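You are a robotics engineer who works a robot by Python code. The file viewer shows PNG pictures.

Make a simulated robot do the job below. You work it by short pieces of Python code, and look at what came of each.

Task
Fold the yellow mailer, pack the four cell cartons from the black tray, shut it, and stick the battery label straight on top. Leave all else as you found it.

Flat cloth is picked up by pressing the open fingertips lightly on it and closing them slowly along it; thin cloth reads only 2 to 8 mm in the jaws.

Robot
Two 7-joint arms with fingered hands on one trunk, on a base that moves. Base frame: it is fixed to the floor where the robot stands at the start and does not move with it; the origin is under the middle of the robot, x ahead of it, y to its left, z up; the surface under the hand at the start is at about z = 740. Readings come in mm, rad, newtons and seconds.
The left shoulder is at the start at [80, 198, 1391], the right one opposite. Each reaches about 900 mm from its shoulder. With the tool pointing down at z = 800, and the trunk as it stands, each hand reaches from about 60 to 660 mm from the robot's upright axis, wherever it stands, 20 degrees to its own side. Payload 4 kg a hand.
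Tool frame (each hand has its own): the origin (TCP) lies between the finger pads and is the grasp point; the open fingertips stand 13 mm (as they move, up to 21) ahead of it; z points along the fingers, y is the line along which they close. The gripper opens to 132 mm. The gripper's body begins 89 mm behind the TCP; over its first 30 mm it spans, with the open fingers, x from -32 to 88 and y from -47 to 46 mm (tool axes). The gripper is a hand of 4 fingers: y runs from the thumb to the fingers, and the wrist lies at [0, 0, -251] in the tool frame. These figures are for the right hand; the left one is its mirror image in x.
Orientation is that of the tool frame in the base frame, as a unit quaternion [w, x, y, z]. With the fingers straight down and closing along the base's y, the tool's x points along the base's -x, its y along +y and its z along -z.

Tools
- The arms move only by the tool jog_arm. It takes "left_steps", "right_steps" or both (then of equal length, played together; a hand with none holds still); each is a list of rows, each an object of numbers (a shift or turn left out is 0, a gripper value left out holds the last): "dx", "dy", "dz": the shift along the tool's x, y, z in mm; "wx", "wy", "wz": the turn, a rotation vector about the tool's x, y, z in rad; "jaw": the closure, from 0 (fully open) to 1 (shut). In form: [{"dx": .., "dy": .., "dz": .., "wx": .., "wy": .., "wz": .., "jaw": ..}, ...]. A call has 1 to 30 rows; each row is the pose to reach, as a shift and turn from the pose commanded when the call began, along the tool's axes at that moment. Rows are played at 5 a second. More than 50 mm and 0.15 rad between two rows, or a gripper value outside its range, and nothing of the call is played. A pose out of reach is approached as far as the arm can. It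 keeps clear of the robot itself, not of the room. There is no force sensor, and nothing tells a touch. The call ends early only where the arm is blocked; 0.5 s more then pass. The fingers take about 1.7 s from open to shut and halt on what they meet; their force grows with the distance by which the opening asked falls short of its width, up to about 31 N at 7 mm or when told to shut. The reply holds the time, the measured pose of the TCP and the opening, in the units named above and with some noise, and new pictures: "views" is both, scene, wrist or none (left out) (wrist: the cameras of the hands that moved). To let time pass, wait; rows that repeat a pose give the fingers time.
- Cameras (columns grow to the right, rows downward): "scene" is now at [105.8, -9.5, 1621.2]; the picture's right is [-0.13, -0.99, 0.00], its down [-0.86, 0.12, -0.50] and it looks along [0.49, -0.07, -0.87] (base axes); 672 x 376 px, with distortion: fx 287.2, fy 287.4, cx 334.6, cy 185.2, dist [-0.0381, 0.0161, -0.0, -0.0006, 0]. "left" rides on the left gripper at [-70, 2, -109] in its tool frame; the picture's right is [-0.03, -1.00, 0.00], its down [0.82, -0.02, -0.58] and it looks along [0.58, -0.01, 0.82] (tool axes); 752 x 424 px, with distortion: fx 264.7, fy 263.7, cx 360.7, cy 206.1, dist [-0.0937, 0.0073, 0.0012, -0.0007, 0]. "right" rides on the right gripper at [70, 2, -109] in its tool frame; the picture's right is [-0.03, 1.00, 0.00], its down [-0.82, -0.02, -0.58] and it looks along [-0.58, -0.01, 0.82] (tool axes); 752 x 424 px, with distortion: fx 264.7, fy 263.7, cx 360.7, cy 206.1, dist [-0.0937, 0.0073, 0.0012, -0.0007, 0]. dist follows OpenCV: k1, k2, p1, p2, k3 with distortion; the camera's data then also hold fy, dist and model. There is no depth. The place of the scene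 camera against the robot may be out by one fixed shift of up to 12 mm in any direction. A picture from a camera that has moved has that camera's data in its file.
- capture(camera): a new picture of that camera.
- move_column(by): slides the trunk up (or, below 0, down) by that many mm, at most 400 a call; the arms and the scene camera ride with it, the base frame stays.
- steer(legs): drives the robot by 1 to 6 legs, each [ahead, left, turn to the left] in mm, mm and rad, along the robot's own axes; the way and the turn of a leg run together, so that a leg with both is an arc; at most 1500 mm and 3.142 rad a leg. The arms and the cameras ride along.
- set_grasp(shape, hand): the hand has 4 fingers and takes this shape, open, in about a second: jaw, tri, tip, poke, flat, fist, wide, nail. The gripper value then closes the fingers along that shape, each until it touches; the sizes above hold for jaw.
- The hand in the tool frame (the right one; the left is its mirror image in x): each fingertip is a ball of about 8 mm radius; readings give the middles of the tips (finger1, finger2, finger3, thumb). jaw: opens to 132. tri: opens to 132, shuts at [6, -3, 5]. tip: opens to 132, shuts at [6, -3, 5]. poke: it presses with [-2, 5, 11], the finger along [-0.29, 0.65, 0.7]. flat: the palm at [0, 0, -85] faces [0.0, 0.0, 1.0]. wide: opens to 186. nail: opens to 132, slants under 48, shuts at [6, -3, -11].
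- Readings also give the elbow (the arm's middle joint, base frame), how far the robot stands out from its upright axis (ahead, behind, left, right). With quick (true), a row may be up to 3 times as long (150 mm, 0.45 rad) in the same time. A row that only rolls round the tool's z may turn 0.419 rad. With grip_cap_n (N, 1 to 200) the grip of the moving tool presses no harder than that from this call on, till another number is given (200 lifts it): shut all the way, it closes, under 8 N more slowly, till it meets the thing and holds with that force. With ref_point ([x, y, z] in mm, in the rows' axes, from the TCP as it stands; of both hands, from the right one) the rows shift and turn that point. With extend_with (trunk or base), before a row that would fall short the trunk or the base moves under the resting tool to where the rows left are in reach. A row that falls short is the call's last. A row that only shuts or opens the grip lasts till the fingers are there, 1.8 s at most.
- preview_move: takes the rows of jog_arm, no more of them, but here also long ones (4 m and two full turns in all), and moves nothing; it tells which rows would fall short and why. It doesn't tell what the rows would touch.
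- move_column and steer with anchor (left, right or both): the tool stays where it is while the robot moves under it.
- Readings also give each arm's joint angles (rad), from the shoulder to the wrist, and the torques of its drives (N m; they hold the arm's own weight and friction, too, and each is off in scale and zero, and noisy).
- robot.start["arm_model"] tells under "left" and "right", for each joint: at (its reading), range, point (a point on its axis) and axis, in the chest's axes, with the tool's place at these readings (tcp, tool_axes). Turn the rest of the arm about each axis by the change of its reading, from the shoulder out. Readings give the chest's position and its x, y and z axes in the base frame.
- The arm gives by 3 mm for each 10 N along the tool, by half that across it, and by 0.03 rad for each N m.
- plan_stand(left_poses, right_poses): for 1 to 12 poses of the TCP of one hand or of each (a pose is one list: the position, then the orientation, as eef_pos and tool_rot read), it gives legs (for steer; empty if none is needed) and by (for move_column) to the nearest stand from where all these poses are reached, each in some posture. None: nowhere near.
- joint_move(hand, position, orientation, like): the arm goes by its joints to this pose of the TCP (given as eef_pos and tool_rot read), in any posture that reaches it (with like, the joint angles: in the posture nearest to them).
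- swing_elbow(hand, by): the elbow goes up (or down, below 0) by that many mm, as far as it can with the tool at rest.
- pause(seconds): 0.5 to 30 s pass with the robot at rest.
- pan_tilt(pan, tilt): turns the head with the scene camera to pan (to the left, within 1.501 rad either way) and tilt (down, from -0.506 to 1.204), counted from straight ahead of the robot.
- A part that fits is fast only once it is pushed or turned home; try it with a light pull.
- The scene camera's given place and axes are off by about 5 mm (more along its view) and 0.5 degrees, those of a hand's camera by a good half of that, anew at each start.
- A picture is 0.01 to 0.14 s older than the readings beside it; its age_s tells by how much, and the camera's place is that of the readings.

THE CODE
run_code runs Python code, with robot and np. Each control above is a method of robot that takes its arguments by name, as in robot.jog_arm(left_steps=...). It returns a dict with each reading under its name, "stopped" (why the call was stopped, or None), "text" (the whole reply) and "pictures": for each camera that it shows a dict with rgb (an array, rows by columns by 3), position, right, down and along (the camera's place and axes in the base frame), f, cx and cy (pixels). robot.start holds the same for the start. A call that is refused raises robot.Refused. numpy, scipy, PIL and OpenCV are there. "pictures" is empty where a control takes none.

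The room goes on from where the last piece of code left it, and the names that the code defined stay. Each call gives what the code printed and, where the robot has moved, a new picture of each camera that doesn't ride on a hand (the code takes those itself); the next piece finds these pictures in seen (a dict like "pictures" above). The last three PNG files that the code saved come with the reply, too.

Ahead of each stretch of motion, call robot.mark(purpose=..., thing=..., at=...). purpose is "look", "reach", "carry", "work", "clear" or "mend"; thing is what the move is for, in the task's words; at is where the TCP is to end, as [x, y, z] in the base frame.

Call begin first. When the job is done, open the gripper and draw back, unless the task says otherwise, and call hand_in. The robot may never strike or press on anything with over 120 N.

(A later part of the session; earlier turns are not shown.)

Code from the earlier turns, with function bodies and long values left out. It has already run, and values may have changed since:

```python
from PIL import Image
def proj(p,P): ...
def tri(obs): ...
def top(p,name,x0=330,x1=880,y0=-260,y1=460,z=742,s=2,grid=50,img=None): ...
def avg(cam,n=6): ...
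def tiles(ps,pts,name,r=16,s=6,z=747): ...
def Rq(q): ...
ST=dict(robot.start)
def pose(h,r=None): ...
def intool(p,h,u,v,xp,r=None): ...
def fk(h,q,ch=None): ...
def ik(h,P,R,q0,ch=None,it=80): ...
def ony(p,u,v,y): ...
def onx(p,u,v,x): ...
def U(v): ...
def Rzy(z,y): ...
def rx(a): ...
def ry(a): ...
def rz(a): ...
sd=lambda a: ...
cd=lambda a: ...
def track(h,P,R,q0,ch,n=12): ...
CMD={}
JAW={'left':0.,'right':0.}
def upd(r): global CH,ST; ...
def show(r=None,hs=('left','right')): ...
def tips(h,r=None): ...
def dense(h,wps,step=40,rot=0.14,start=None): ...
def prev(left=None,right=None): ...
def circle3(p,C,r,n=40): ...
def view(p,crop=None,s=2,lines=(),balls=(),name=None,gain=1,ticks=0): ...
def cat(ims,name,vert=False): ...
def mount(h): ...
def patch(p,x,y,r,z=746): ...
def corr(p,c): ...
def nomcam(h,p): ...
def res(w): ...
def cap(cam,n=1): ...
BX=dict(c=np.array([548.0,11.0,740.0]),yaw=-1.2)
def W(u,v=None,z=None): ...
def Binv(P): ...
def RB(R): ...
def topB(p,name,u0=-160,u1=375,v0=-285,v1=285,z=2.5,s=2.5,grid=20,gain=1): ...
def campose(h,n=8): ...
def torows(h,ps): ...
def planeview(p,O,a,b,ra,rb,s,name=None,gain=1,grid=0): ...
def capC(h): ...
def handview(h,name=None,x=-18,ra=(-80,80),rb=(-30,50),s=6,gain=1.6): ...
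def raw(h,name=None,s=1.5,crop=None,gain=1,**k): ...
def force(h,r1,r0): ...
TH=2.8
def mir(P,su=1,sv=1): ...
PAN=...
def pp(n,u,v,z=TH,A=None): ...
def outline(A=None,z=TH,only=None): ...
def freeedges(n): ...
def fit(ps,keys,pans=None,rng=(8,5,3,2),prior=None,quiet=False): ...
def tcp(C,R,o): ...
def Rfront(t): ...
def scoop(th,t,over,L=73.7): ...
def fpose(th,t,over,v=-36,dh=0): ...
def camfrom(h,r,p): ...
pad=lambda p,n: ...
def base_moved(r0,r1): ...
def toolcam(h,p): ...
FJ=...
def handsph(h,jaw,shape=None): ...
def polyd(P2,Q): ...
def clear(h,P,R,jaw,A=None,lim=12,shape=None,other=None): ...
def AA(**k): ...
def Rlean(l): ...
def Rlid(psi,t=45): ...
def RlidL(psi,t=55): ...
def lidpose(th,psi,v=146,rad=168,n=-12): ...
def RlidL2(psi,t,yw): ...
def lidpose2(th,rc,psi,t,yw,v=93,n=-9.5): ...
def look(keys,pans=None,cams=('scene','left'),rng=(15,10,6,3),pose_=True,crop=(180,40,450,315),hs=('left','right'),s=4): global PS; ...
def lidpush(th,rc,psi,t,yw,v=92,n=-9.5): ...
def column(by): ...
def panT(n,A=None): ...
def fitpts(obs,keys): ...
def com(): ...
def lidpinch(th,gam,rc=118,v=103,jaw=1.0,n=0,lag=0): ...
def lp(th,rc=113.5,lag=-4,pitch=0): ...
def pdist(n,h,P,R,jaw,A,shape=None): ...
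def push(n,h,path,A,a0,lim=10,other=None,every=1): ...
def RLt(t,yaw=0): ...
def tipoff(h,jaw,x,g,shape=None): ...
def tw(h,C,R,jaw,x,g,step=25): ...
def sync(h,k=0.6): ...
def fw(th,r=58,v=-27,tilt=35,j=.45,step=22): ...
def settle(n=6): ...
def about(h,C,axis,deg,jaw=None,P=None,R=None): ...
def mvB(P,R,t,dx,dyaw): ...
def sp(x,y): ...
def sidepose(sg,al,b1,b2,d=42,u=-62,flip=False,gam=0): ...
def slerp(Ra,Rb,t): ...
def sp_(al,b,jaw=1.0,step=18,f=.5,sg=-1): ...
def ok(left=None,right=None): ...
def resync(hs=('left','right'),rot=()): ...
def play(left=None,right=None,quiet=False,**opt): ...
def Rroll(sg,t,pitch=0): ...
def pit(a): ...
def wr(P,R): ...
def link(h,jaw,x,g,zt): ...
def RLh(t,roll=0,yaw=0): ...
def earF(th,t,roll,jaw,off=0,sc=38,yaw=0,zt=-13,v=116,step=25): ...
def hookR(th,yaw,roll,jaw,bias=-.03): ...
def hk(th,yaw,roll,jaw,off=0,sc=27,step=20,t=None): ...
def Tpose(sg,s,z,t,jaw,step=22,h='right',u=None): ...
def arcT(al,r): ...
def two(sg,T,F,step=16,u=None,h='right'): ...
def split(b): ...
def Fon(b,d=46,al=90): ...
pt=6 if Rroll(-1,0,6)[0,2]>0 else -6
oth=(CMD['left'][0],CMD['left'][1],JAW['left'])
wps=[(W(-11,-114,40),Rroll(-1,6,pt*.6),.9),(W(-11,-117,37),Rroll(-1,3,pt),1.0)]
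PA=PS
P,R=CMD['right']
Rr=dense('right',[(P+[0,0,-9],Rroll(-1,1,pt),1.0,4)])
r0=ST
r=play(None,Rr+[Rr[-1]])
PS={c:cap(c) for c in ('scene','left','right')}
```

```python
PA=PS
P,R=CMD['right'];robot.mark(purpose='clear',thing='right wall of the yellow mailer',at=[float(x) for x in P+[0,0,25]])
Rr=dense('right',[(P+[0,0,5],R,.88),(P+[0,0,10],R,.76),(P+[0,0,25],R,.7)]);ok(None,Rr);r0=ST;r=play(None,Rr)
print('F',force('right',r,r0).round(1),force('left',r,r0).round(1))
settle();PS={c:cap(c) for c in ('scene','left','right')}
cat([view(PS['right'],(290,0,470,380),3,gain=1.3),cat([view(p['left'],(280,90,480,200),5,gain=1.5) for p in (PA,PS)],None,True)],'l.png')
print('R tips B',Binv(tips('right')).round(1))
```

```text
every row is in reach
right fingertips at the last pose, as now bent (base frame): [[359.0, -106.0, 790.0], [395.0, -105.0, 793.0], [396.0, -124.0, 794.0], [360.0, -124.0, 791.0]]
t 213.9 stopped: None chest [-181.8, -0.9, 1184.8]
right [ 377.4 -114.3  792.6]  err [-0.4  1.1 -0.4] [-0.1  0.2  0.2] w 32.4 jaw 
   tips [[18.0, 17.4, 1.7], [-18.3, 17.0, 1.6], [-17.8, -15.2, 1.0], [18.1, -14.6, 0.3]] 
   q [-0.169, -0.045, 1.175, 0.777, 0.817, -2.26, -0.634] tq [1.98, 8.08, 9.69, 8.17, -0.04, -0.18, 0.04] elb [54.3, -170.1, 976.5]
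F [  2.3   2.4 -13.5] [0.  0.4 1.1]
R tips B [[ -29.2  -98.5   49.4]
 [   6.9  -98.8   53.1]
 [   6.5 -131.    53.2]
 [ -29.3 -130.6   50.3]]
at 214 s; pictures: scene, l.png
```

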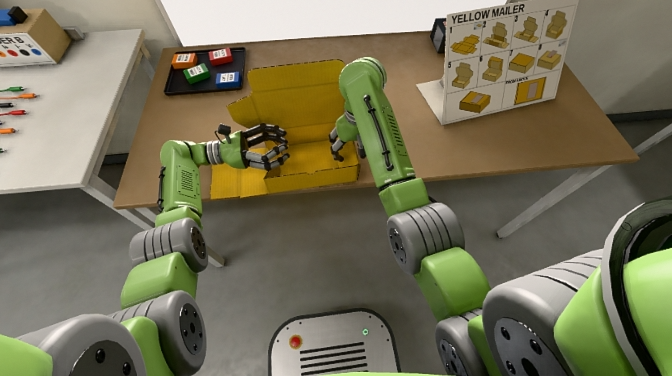

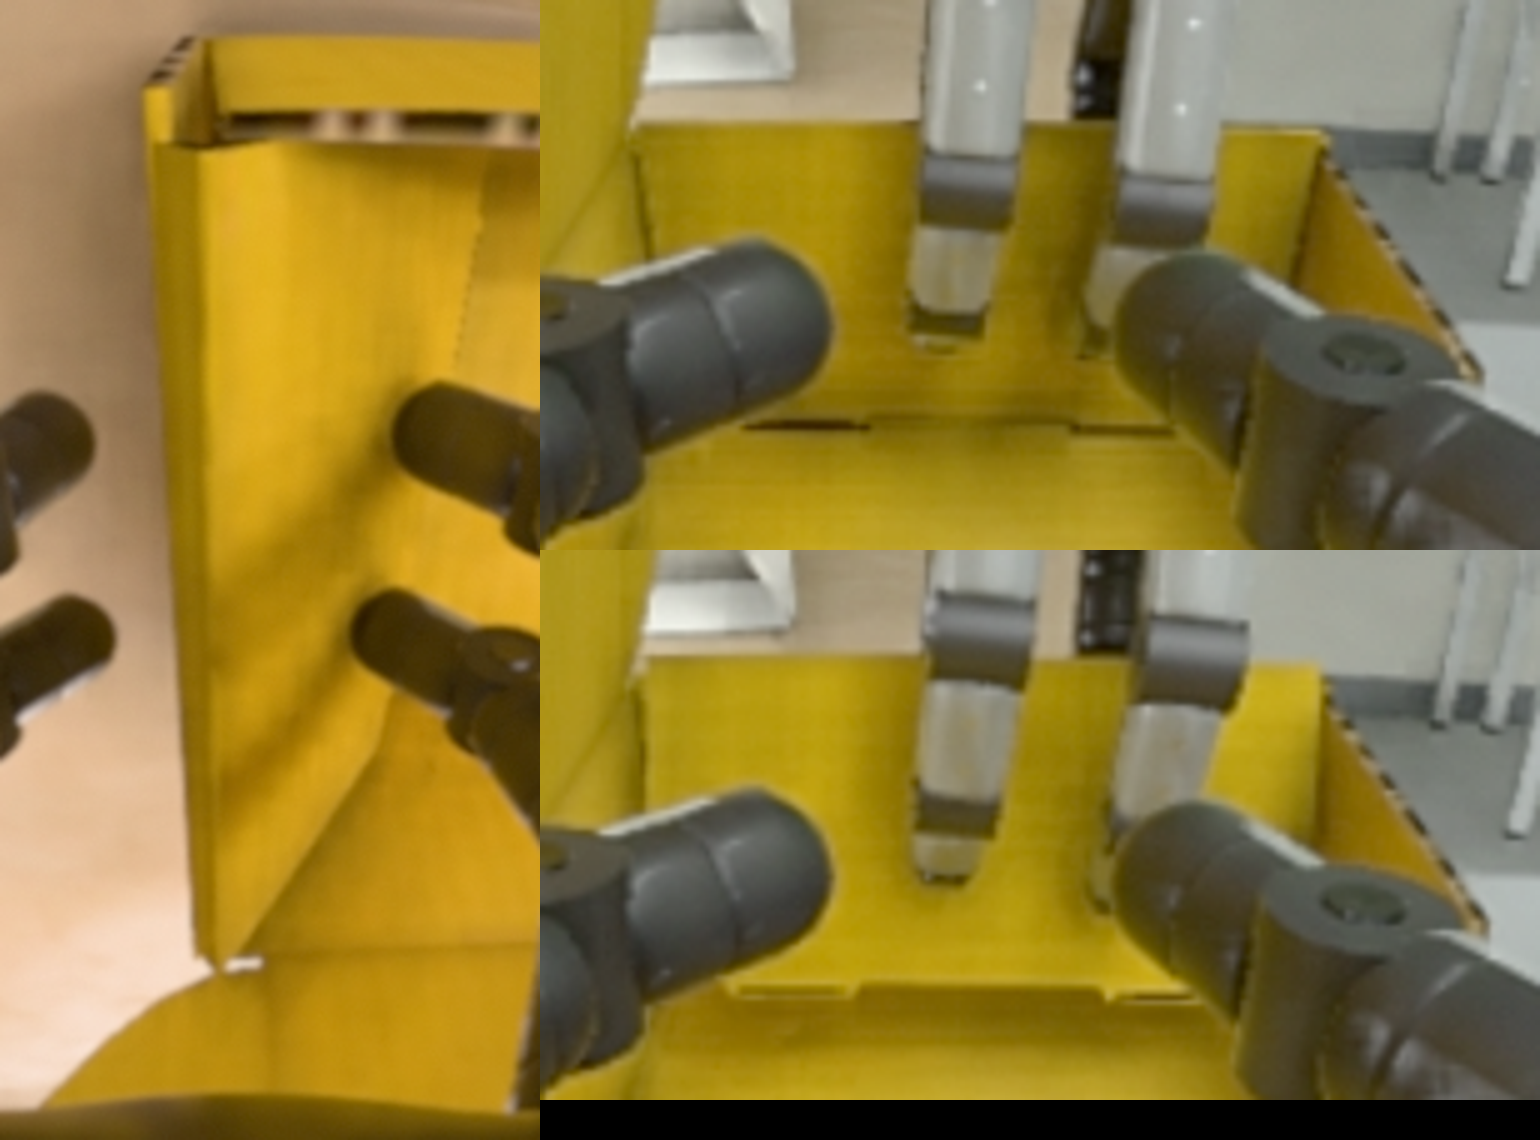

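```python
PB=cap('left',6)
def enh(p,crop,s):
    a=p['rgb'][crop[1]:crop[3],crop[0]:crop[2],:2].astype(float).mean(2);a=np.clip((a-a.min())/(a.max()-a.min()),0,1)
    return Image.fromarray((a*255).astype(np.uint8)).resize((a.shape[1]*s,a.shape[0]*s),Image.BICUBIC).convert('RGB')
cat([enh(PA['left'],(310,160,410,188),16),enh(PB,(310,160,410,188),16)],'l.png',True)
A=AA(sideR=90,spR=90,inR=90)
for q in ((40,-112.5,2.8),(40,-116.5,2.8),(40,-116.5,0),(0,-113.1,4.9),(0,-113.1,2.8),(0,-113.1,75.9),(0,-114.5,77.3),(0,-120.5,77.3)): print(q,proj(PA['left'],W(*q)).round(1))
for p in (PA['left'],):
    for c in (330,335,340,360,365,385,390):
        print(c,p['rgb'][170:181,c,1],p['rgb'][110:119,c,1],p['rgb'][110:119,c,2])
```

```text
(40, -112.5, 2.8) [[331.1 175.9]]
(40, -116.5, 2.8) [[331.4 174.2]]
(40, -116.5, 0) [[331.5 176.2]]
(0, -113.1, 4.9) [[363.8 174.3]]
(0, -113.1, 2.8) [[363.8 175.8]]
(0, -113.1, 75.9) [[365. 117.]]
(0, -114.5, 77.3) [[365.  115.3]]
(0, -120.5, 77.3) [[364.9 113.6]]
330 [59 60 61 52 19 18 61 79 82 87 86] [132 136 140 138 116 100  98 102 104] [ 99 102 100  85  43  12   2   4   3]
335 [69 69 67 52 21 14 54 72 80 84 85] [136 138 139 136 119 106 105 106 108] [102 102  98  81  43  12   4   3   4]
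340 [69 70 70 57 25 18 57 76 83 88 87] [139 138 138 136 117 103 102 105 105] [104 102  97  83  43  12   3   4   3]
360 [75 75 72 64 63 65 71 74 76 79 83] [146 144 143 143 139 139 136 137 134] [135 132 131 131 128 128 125 124 121]
365 [78 80 75 66 65 65 68 70 73 75 79] [128 127 126 127 127 126 126 126 125] [116 114 114 115 115 114 115 115 113]
385 [58 59 60 53 43 54 63 75 83 87 86] [114 105 101 102  79  63  55  54  57] [89 81 76 70 37 12  0  0  1]
390 [ 65  69  73  74  71  39  40  76  99 100  96] [18  7  6 13 48 53 50 47 49] [15  3  0  0 14  8  1  0  0]
at 214 s; pictures: l.png
```

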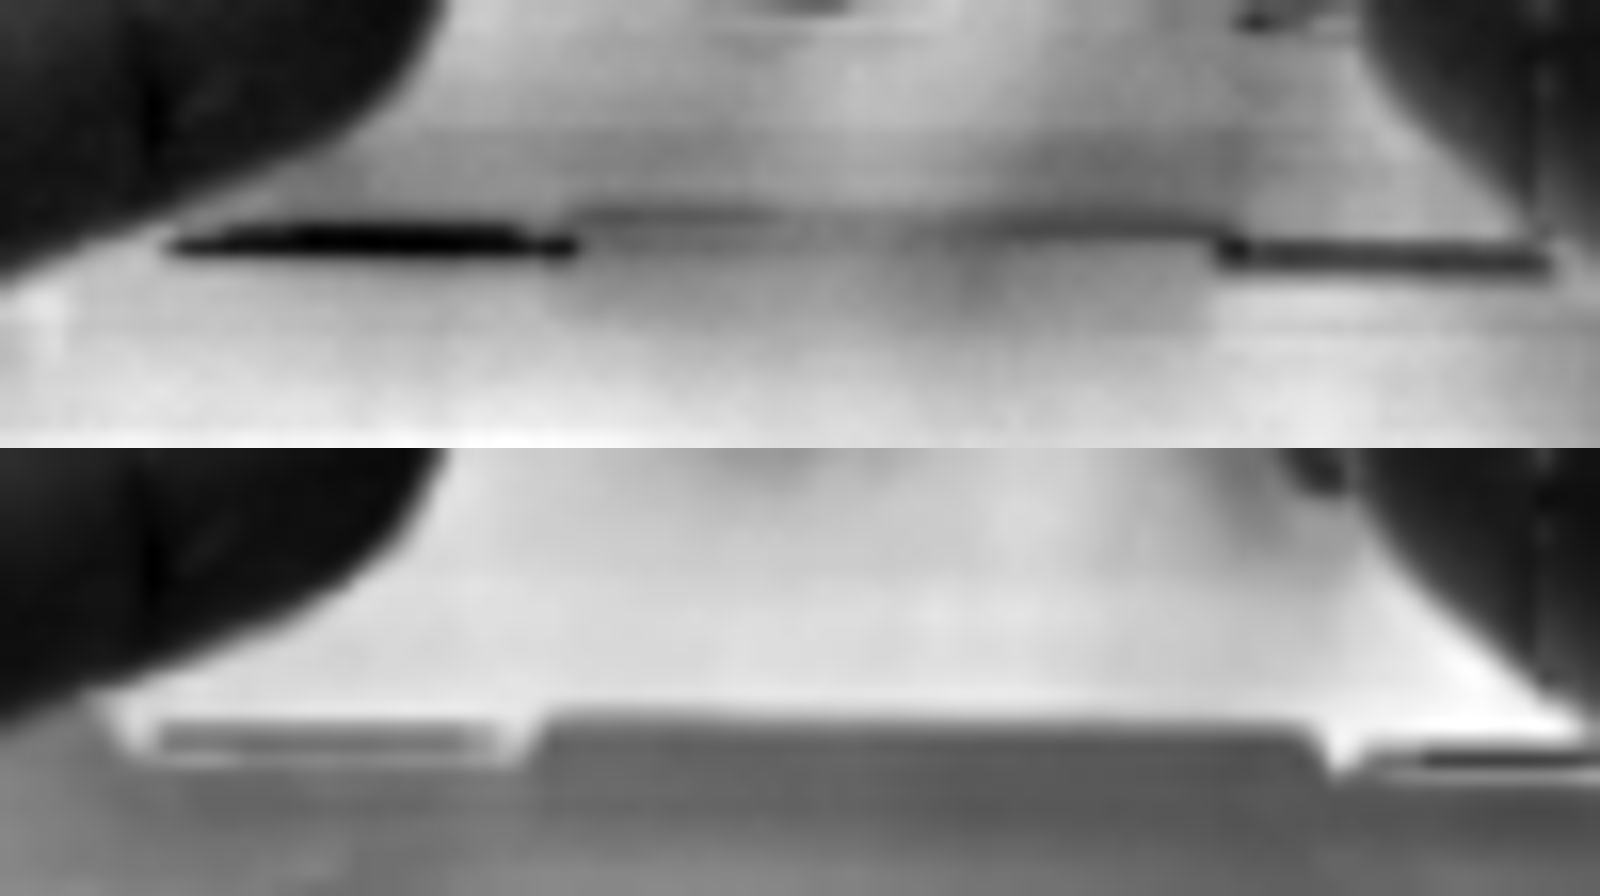

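```python
oth=(CMD['left'][0],CMD['left'][1],JAW['left'])
A=AA(sideR=90,spR=88,inR=92)
for t in (15,20,25,30,35):
  for zf in (40,48):
    w=two(-1,(129.3,zf-23.6*np.tan(np.radians(t))),(105.7,zf),u=-6)
    print(t,zf,Binv(w[0]).round(0),round(w[2],2),clear('right',w[0],w[1],w[2],A,5,other=oth))
print(np.round(FJ['jaw'][1],1),FJ['jaw'][0])
```

```text
15 40 [  -6. -119.   42.] 0.94 ['dustR:sensor(in) 4', 'earBR:F-d(in) 3', 'earBR:T-d(out) 2', 'earFR:F+d(in) 3', 'earFR:T+d(out) 2', 'sideR:T-d(out) -1', 'inR:F-d(out) -1']
15 48 [  -6. -119.   50.] 0.94 ['dustR:sensor(in) 3', 'earBR:F-d(in) 3', 'earBR:T-d(out) 2', 'earFR:F+d(in) 3', 'earFR:T+d(out) 2', 'sideR:T-d(out) -1', 'inR:F-d(out) -1']
20 40 [  -6. -119.   40.] 0.93 ['dustR:sensor(in) 5', 'earBR:F-d(in) 3', 'earBR:T-d(out) 2', 'earFR:F+d(in) 3', 'earFR:T+d(out) 2', 'sideR:T-d(out) -1', 'inR:F-d(out) -1']
20 48 [  -6. -119.   48.] 0.93 ['dustR:sensor(in) 4', 'earBR:F-d(in) 3', 'earBR:T-d(out) 2', 'earFR:F+d(in) 3', 'earFR:T+d(out) 2', 'sideR:T-d(out) -1', 'inR:F-d(out) -1']
25 40 [  -6. -120.   39.] 0.92 ['earBR:F-d(in) 3', 'earBR:T-d(out) 2', 'earFR:F+d(in) 3', 'earFR:T+d(out) 2', 'sideR:T-d(out) -1', 'spR:F-m(out) 3', 'inR:F-d(out) -1']
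25 48 [  -6. -120.   47.] 0.92 ['dustR:sensor(in) 4', 'earBR:F-d(in) 3', 'earBR:T-d(out) 2', 'earFR:F+d(in) 3', 'earFR:T+d(out) 2', 'sideR:T-d(out) -1', 'spR:F-m(out) 3', 'inR:F-d(out) -1']
30 40 [  -6. -120.   38.] 0.91 ['earBR:F-d(in) 3', 'earBR:T-d(out) 2', 'earFR:F+m(in) 2', 'earFR:T+d(out) 2', 'sideR:F-m(in) 4', 'sideR:T-d(out) -1', 'spR:F-m(out) -1', 'inR:F-m(out) -2']
30 48 [  -6. -120.   46.] 0.91 ['earBR:F-d(in) 3', 'earBR:T-d(out) 2', 'earFR:F+d(in) 3', 'earFR:T+d(out) 2', 'sideR:F-m(in) 5', 'sideR:T-d(out) -1', 'spR:F-m(out) 0', 'inR:F-m(out) -1']
35 40 [  -6. -120.   36.] 0.9 ['earBR:F-m(in) 1', 'earBR:T-d(out) 2', 'earFR:F+m(in) -1', 'earFR:T+d(out) 2', 'sideR:F-m(in) 0', 'sideR:T-d(out) -1', 'spR:F-m(out) -4', 'inR:F-m(out) -5']
35 48 [  -6. -120.   44.] 0.9 ['earBR:F-d(in) 2', 'earBR:T-d(out) 2', 'earFR:F+m(in) 1', 'earFR:T+d(out) 2', 'sideR:F-m(in) 2', 'sideR:T-d(out) -1', 'spR:F-m(out) -3', 'inR:F-m(out) -4']
[[ 35.  -42.   21.  -13.    8.    5. ]
 [ 51.  -47.   43.4 -15.   34.5   5. ]
 [ 57.  -51.   59.  -17.   58.    5. ]
 [ 56.  -49.   67.6 -17.5  74.    5. ]] [0, 53, 100, 132]
at 214 s; pictures: none, as the robot has not moved
```

```python
w1=two(-1,(133,38),(99,45));w2=two(-1,(130.5,29),(103.5,39));w3=two(-1,(128.5,28.5),(105,38))
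P,R=w3[0],w3[1]
robot.mark(purpose='work',thing='tabs of the right inner wall',at=[float(x) for x in P+[0,0,-16]])
Rr=dense('right',[w1,w2,(P,R,1.)]);Rr+=[Rr[-1]]*2;Rr+=dense('right',[(P+[0,0,-16],R,1.,4)],start=Rr[-1]);Rr+=[Rr[-1]]
ok(None,Rr);r0=ST;r=play(None,Rr)
print('F',force('right',r,r0).round(1),force('left',r,r0).round(1));print([k for k in r if k not in r0],[l for l in r['text'].split('\n') if not l.startswith(('left','right'))])
settle();PS={c:cap(c,4) for c in ('scene','left','right')}
cat([view(PS['right'],(290,0,470,380),3,gain=1.3),cat([view(p['left'],(280,90,480,200),5,gain=1.5) for p in (PA,PS)],None,True)],'l.png')
cat([enh(PA['left'],(310,160,410,188),16),enh(PS['left'],(310,160,410,188),16)],'s.png',True)
print('R tips B',Binv(tips('right')).round(1))
```

```text
every row is in reach
right fingertips at the last pose, as now bent (base frame): [[358.0, -85.0, 768.0], [394.0, -88.0, 767.0], [397.0, -140.0, 746.0], [361.0, -141.0, 746.0]]
t 216.9 stopped: None chest [-185.2, -1.9, 1182.8]
right [ 378.6 -120.2  770.4]  err [ 0.7 -3.2  8.5] [-0.9 -0.2  0.1] w 14.0 jaw 
   tips [[18.0, 17.4, 1.7], [-18.0, 18.0, 2.1], [-18.2, -3.8, 1.1], [18.2, -1.3, 0.6]] 
   q [0.03, 0.07, 1.072, 0.63, 1.173, -2.229, -0.77] tq [-2.17, 4.69, 4.01, 2.23, 1.27, 1.14, 0.04] elb [75.8, -203.5, 979.7]
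F [ -5.2 -10.3  14.5] [ 0.9  1.7 -2.3]
[] ['time_s: 216.9', 'trunk travel left (down, up): [-590.0, 250.0]', 'robot x, y, heading: [-181.8, -2.9, 0.01]', 'stands out: [629.0, 275.0, 371.0, 276.0]', 'chest position: [-185.2, -1.9, 1182.8]', 'chest axes: [[1.0, 0.0031, 0.0014], [-0.0031, 1.0, 0.0006], [-0.0014, -0.0007, 1.0]]', 'head pan, tilt: [-0.133, 1.049]']
R tips B [[ -28.5 -105.    35. ]
 [   7.5 -104.3   35. ]
 [   7.8 -125.    28.1]
 [ -28.6 -122.9   29.3]]
at 217 s; pictures: scene, l.png, s.png
```

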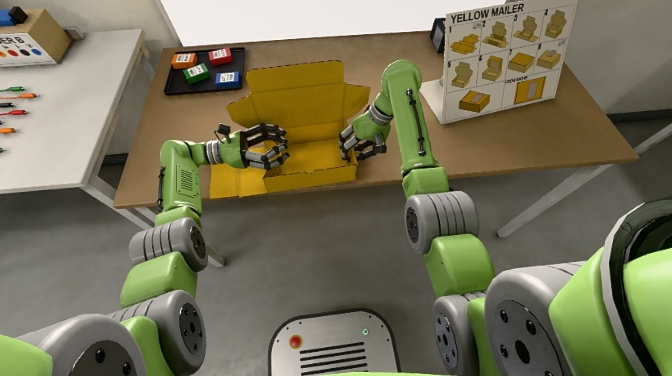

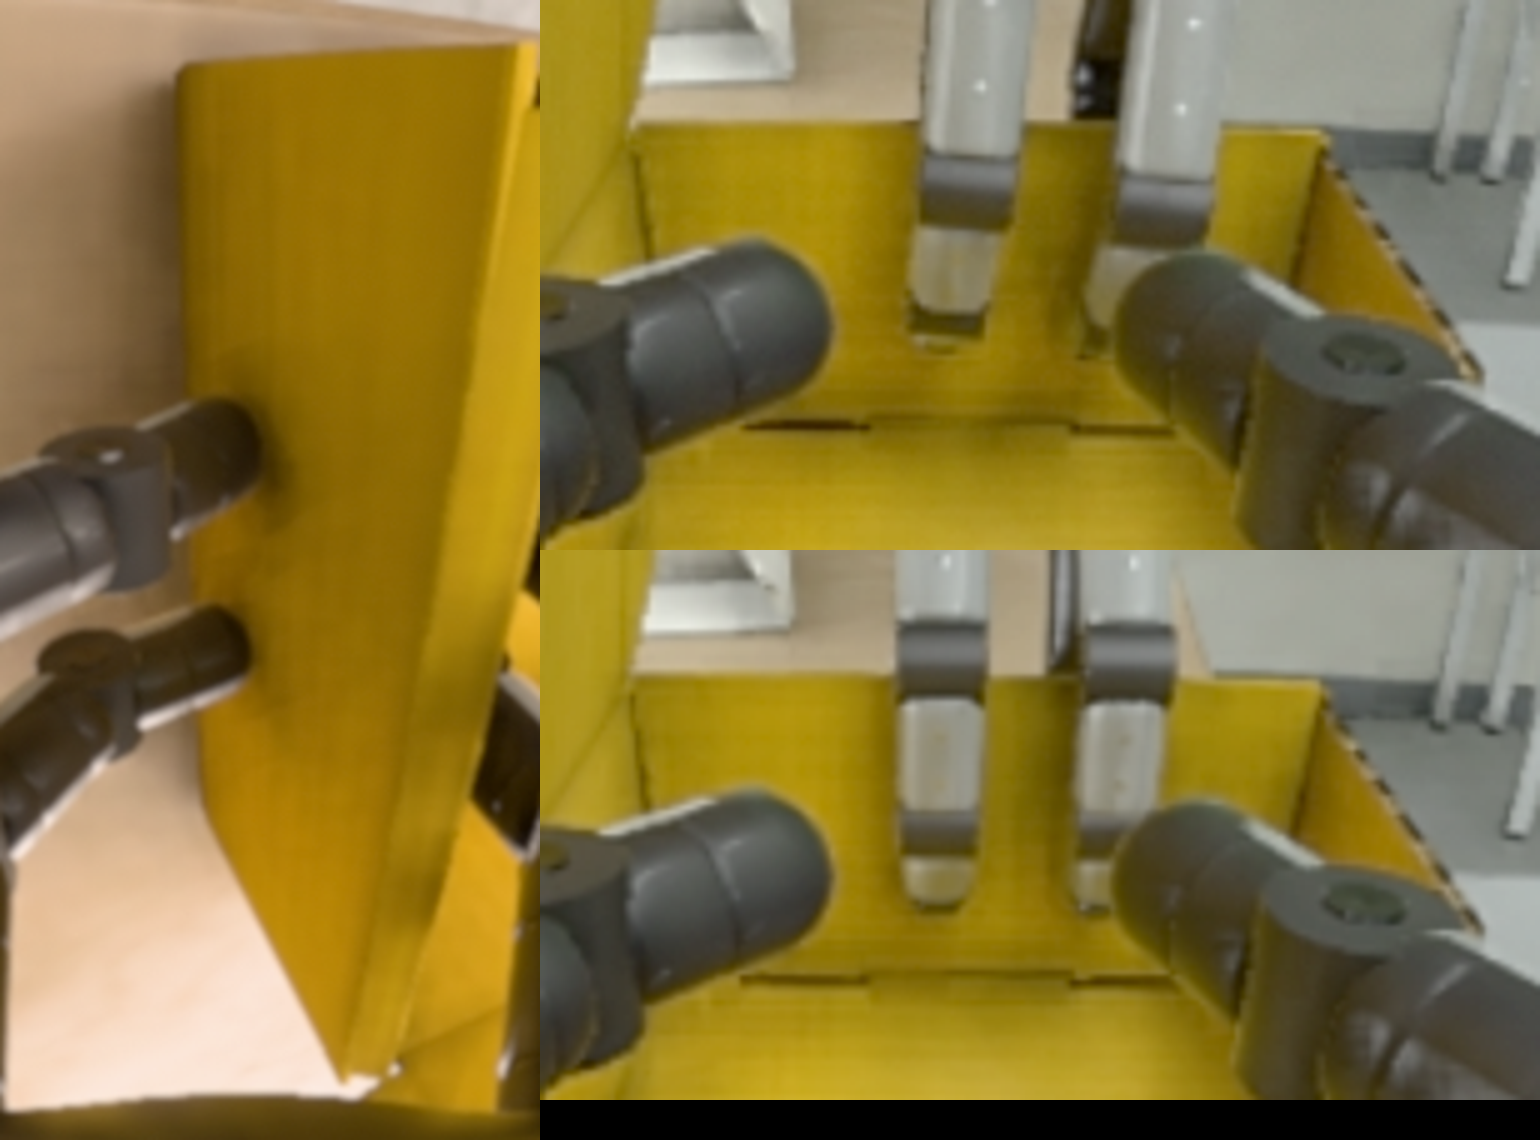

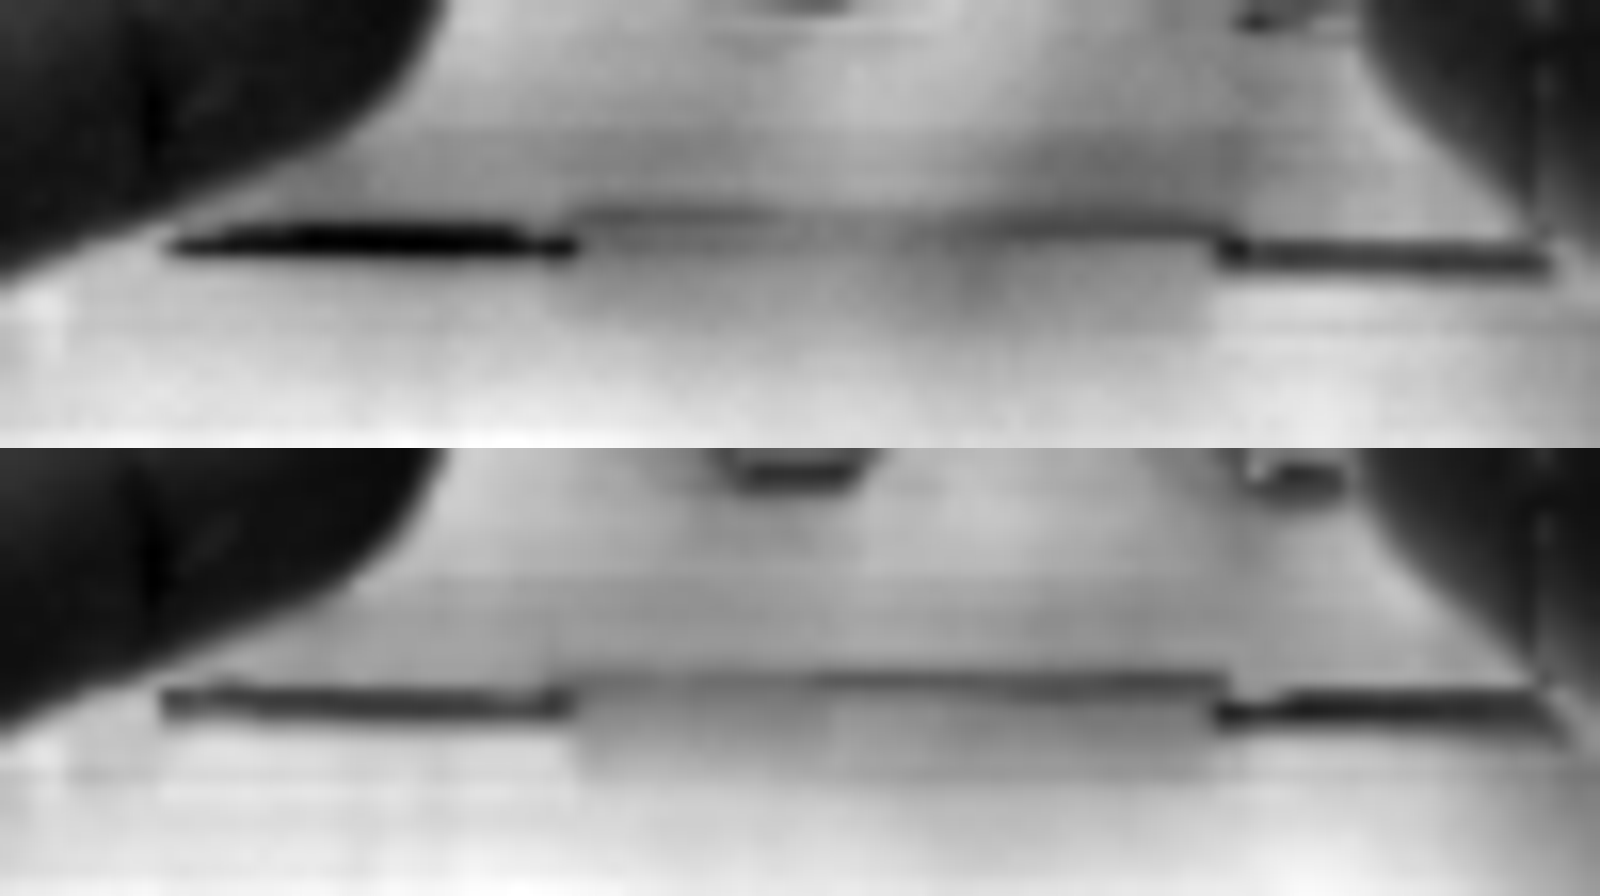

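```python
print(FJ.keys())
A=AA(sideR=90,spR=88,inR=92)
Pr,Rr_=pose('right');C2,r2,n2=handsph('right',.95);C2w=C2@Rr_.T+Pr
# right forearm as capsule
q=ST['right_joint angles'];_,_,pts,_=fk('right',q);print(pts.round(0))
fa=np.linspace(wr(Pr,Rr_),np.array(ST['right_elbow']),8);C2w=np.vstack([C2w,fa]);r2=np.r_[r2,[55]*8]
def boxd(Cb,rad,A,skip=()):
    o={}
    for n in PAN:
        if n in skip: continue
        Rn,t=panT(n,A);L=(Cb-t)@Rn;d=np.hypot(polyd(L[:,:2],PAN[n][3]),np.maximum(0,np.abs(L[:,2]-TH/2)-TH/2))-rad;o[n]=d.min()
    return o
res=[]
for jaw in (1.,.8,.5):
  C,rad,nm=handsph('left',jaw)
  for t in (45,55,65,75):
    for yaw in (-15,0,15,30):
      for roll in (0,-20,20,-45,45,-70,70,90,-90):
        R=RB(rz(yaw)@Rzy((0,-sd(t),-cd(t)),(1,0,0)))@rz(roll)
        if R[2,0]>.3: continue
        for x in (-18,18):
          for g in (-1,1):
            for u in (-62,-54,35,45):
              P=tcp(W(u,-117,85.3),R,tipoff('left',jaw,x,g));Cw=C@R.T+P
              D=(np.linalg.norm(Cw[:,None]-C2w,axis=2)-rad[:,None]-r2).min()
              if D<8: continue
              o=boxd(Binv(Cw),rad,A);sp1=min(o[k] for k in('spR','sideR','inR'));ot=min(v for k,v in o.items() if k not in('spR','sideR','inR','earFR','earBR'))
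              if sp1>-1.5 and ot>3: res.append((round(min(D,ot+6)),round(D),round(ot),jaw,t,yaw,roll,x,g,u))
res.sort(reverse=True);print(len(res))
for x in res[:40]: print(x)
```

```text
dict_keys(['jaw', 'nail', 'wide'])
[[-107. -200. 1283.]
 [-106. -199. 1183.]
 [ -94. -200. 1016.]
 [  73. -204.  979.]
 [ 176. -207.  963.]
 [ 380. -212. 1005.]
 [ 379. -187.  940.]]
96
(15, 17, 9, 0.5, 75, 30, 70, 18, 1, -62)
(15, 17, 9, 0.5, 65, 30, 70, 18, 1, -62)
(15, 16, 9, 0.5, 55, 15, 70, 18, 1, -62)
(15, 16, 9, 0.5, 45, 15, 70, 18, 1, -62)
(14, 14, 9, 0.5, 55, 30, 70, 18, 1, -62)
(13, 16, 7, 1.0, 55, 15, -70, -18, 1, -62)
(13, 14, 7, 1.0, 45, 15, -70, -18, -1, -62)
(13, 14, 7, 0.8, 55, 30, 20, -18, 1, -62)
(13, 13, 9, 0.5, 75, 15, 45, 18, 1, -62)
(13, 13, 9, 0.5, 45, 15, 20, -18, 1, -62)
(12, 12, 9, 0.5, 65, 15, 45, 18, 1, -62)
(12, 12, 8, 1.0, 55, 0, 90, 18, -1, -62)
(12, 12, 8, 1.0, 55, 0, -90, -18, 1, -62)
(12, 12, 8, 0.8, 65, 15, 45, 18, 1, -62)
(11, 17, 5, 0.5, 45, 30, 90, 18, 1, -62)
(11, 17, 5, 0.5, 45, 30, -90, -18, -1, -62)
(11, 17, 5, 0.5, 45, 15, -45, -18, -1, -62)
(11, 15, 5, 1.0, 65, 0, 90, 18, -1, -62)
(11, 15, 5, 1.0, 65, 0, -90, -18, 1, -62)
(11, 15, 5, 1.0, 45, 0, 90, 18, 1, -62)
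(11, 15, 5, 1.0, 45, 0, -90, -18, -1, -62)
(11, 14, 5, 1.0, 55, 30, -45, -18, 1, -62)
(11, 11, 9, 1.0, 45, 15, -70, -18, 1, -62)
(11, 11, 9, 0.8, 75, 15, 20, 18, 1, -62)
(11, 11, 9, 0.5, 75, 15, 20, 18, 1, -62)
(11, 11, 9, 0.5, 75, 15, 0, 18, 1, -62)
(11, 11, 9, 0.5, 55, 15, 20, -18, 1, -62)
(11, 11, 9, 0.5, 55, 0, 45, 18, 1, -62)
(11, 11, 9, 0.5, 45, 0, 45, 18, 1, -62)
(11, 11, 5, 1.0, 45, 0, -70, -18, 1, -62)
(10, 15, 4, 0.8, 55, 0, 90, 18, 1, -62)
(10, 15, 4, 0.8, 55, 0, -90, -18, -1, -62)
(10, 15, 4, 0.8, 45, 15, -70, -18, -1, -62)
(10, 15, 4, 0.8, 45, 0, 90, 18, 1, -62)
(10, 15, 4, 0.8, 45, 0, -90, -18, -1, -62)
(10, 15, 4, 0.5, 45, 0, 90, 18, 1, -62)
(10, 15, 4, 0.5, 45, 0, -90, -18, -1, -62)
(10, 12, 4, 0.8, 45, 30, 20, -18, 1, -62)
(10, 10, 9, 1.0, 45, -15, 90, 18, -1, -62)
(10, 10, 9, 1.0, 45, -15, -90, -18, 1, -62)
at 217 s; pictures: none, as the robot has not moved
```

```python
P1=PS
P,R=CMD['right'];r0=ST
r=play(None,[(P,R,1.)]*3,grip_cap_n=12)
print('F',force('right',r,r0).round(1));print([l for l in r['text'].split('\n') if not l.startswith(('left','right'))][:2])
settle();PS={c:cap(c,4) for c in ('scene','left','right')}
cat([view(PS['right'],(290,0,530,380),3,gain=1.3),cat([view(p['left'],(280,90,480,200),5,gain=1.5) for p in (P1,PS)],None,True)],'l.png')
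cat([enh(P1['left'],(310,160,410,188),16),enh(PS['left'],(310,160,410,188),16)],'s.png',True)
print('R tips B',Binv(tips('right')).round(1))
```

```text
t 218.1 stopped: None chest [-184.7, -0.9, 1183.3]
right [ 377.7 -121.3  769.3]  err [-0.2 -4.3  7.4] [-0.4 -0.2 -0.1] w 14.2 jaw 
   tips [[18.6, 19.2, 1.7], [-17.6, 19.2, 3.3], [-18.2, -3.8, 1.1], [18.2, -1.3, 0.6]] 
   q [0.033, 0.072, 1.07, 0.627, 1.178, -2.229, -0.773] tq [-3.12, 5.09, 4.14, 3.13, 1.54, 1.29, 0.02] elb [77.3, -204.1, 977.9]
F [ 0.2 -1.3 -1. ]
['time_s: 218.1', 'trunk travel left (down, up): [-590.0, 250.0]']
R tips B [[ -30.  -104.4   34.7]
 [   6.2 -103.9   33.3]
 [   6.8 -126.1   26.9]
 [ -29.6 -123.9   28.2]]
at 218 s; pictures: scene, l.png, s.png
```

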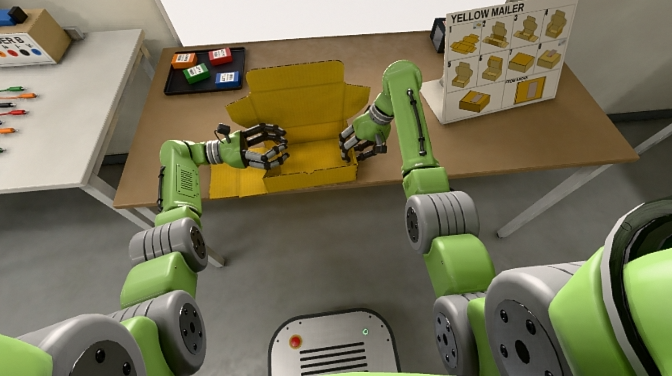

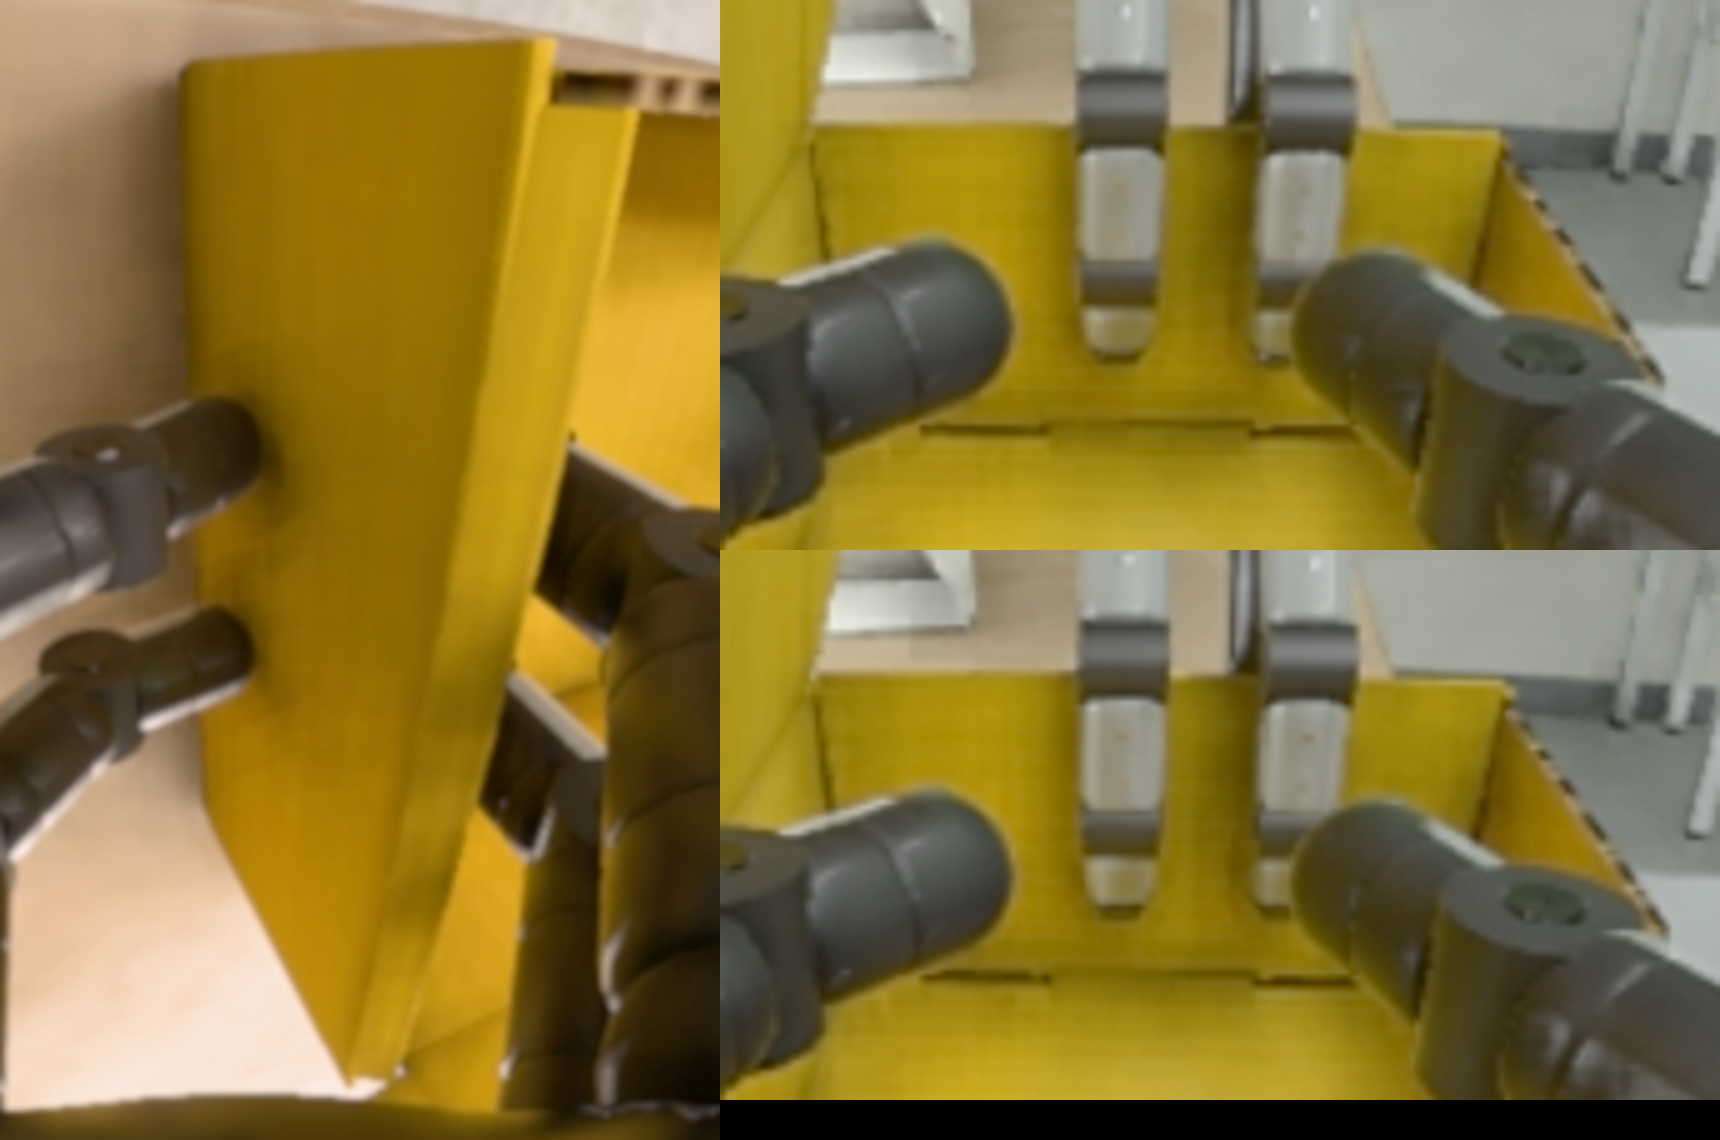

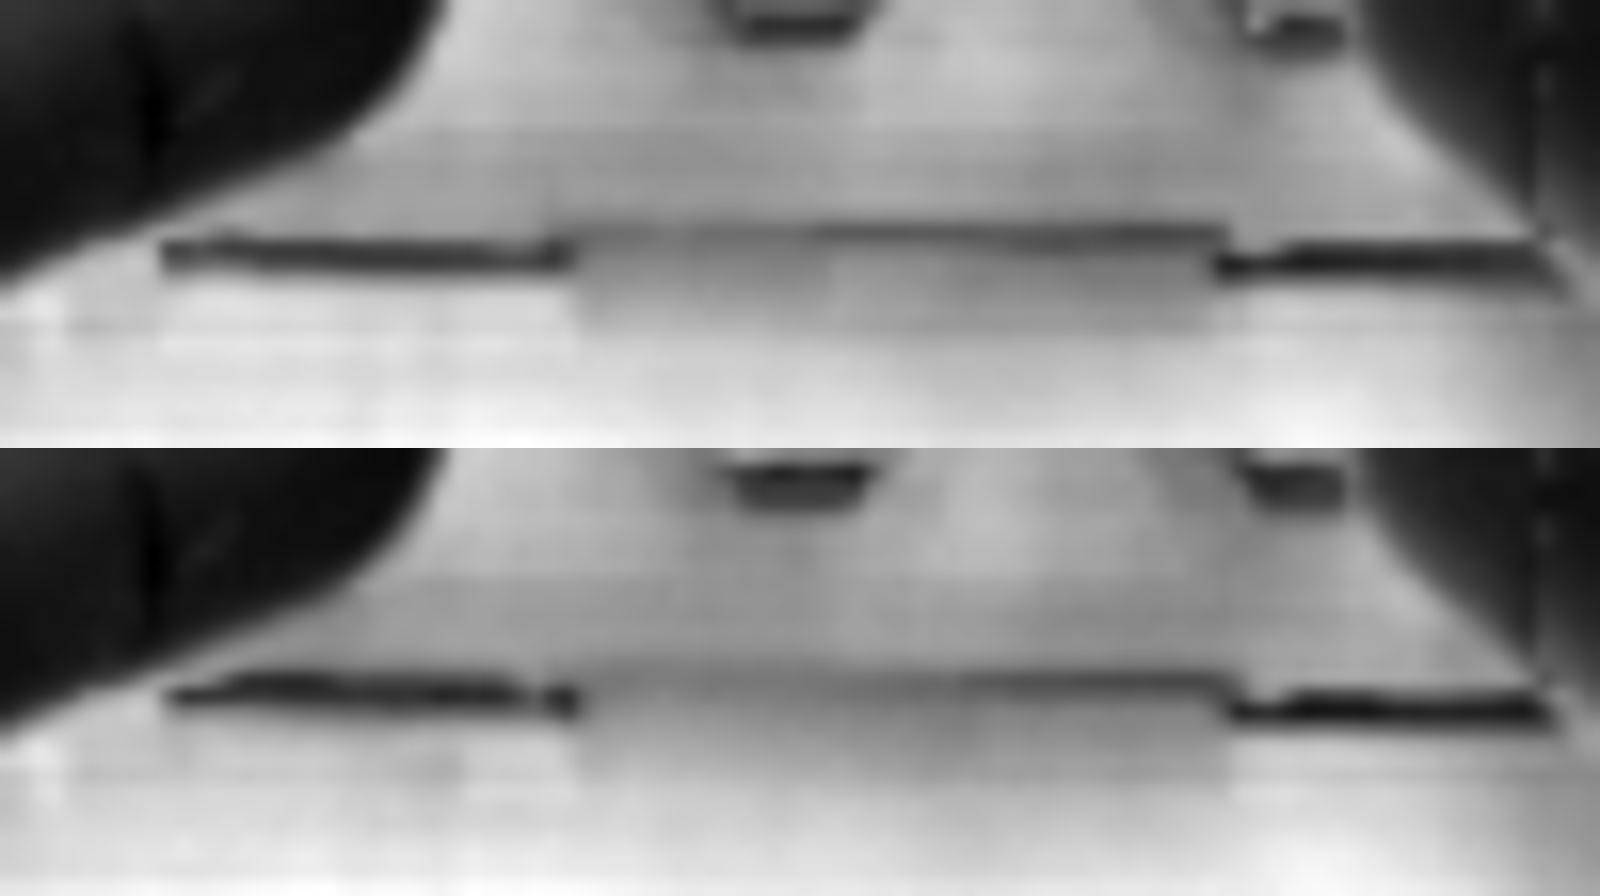

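```python
P2=PS
P,R=CMD['right'];r0=ST
robot.mark(purpose='clear',thing='right wall of the yellow mailer',at=[float(x) for x in P+[0,-2,6]])
r=play(None,[(P+[0,0,0],R,.9),(P+[0,-1,2],R,.8),(P+[0,-2,6],R,.72),(P+[0,-2,6],R,.72)])
print('F',force('right',r,r0).round(1));print([l for l in r['text'].split('\n') if not l.startswith(('left','right'))][:2])
settle();PS={c:cap(c,4) for c in ('scene','left','right')}
cat([view(PS['right'],(290,0,530,380),3,gain=1.3),cat([view(p['left'],(280,90,480,200),5,gain=1.5) for p in (P2,PS)],None,True)],'l.png')
cat([enh(P2['left'],(310,160,410,188),16),enh(PS['left'],(310,160,410,188),16)],'s.png',True)
print('R tips B',Binv(tips('right')).round(1))
```

```text
t 220.1 stopped: None chest [-182.5, -0.6, 1181.9]
right [ 378.5 -118.3  766.2]  err [ 0.6  0.7 -1.7] [ 0.1 -0.2  0.1] w 45.0 jaw 
   tips [[17.9, 38.0, 4.9], [-18.2, 37.4, 5.2], [-18.2, -25.5, 4.7], [18.6, -26.5, 4.8]] 
   q [0.035, 0.065, 1.07, 0.632, 1.185, -2.222, -0.778] tq [1.43, 8.85, 9.17, 8.65, 0.13, 0.08, -0.03] elb [76.0, -204.8, 974.5]
F [  3.1  10.6 -12.7]
['time_s: 220.1', 'trunk travel left (down, up): [-590.0, 250.0]']
R tips B [[ -28.4  -82.9   35.9]
 [   7.7  -83.3   35.5]
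 [   7.8 -141.8   12.3]
 [ -29.  -142.7   11.7]]
at 221 s; pictures: scene, l.png, s.png
```

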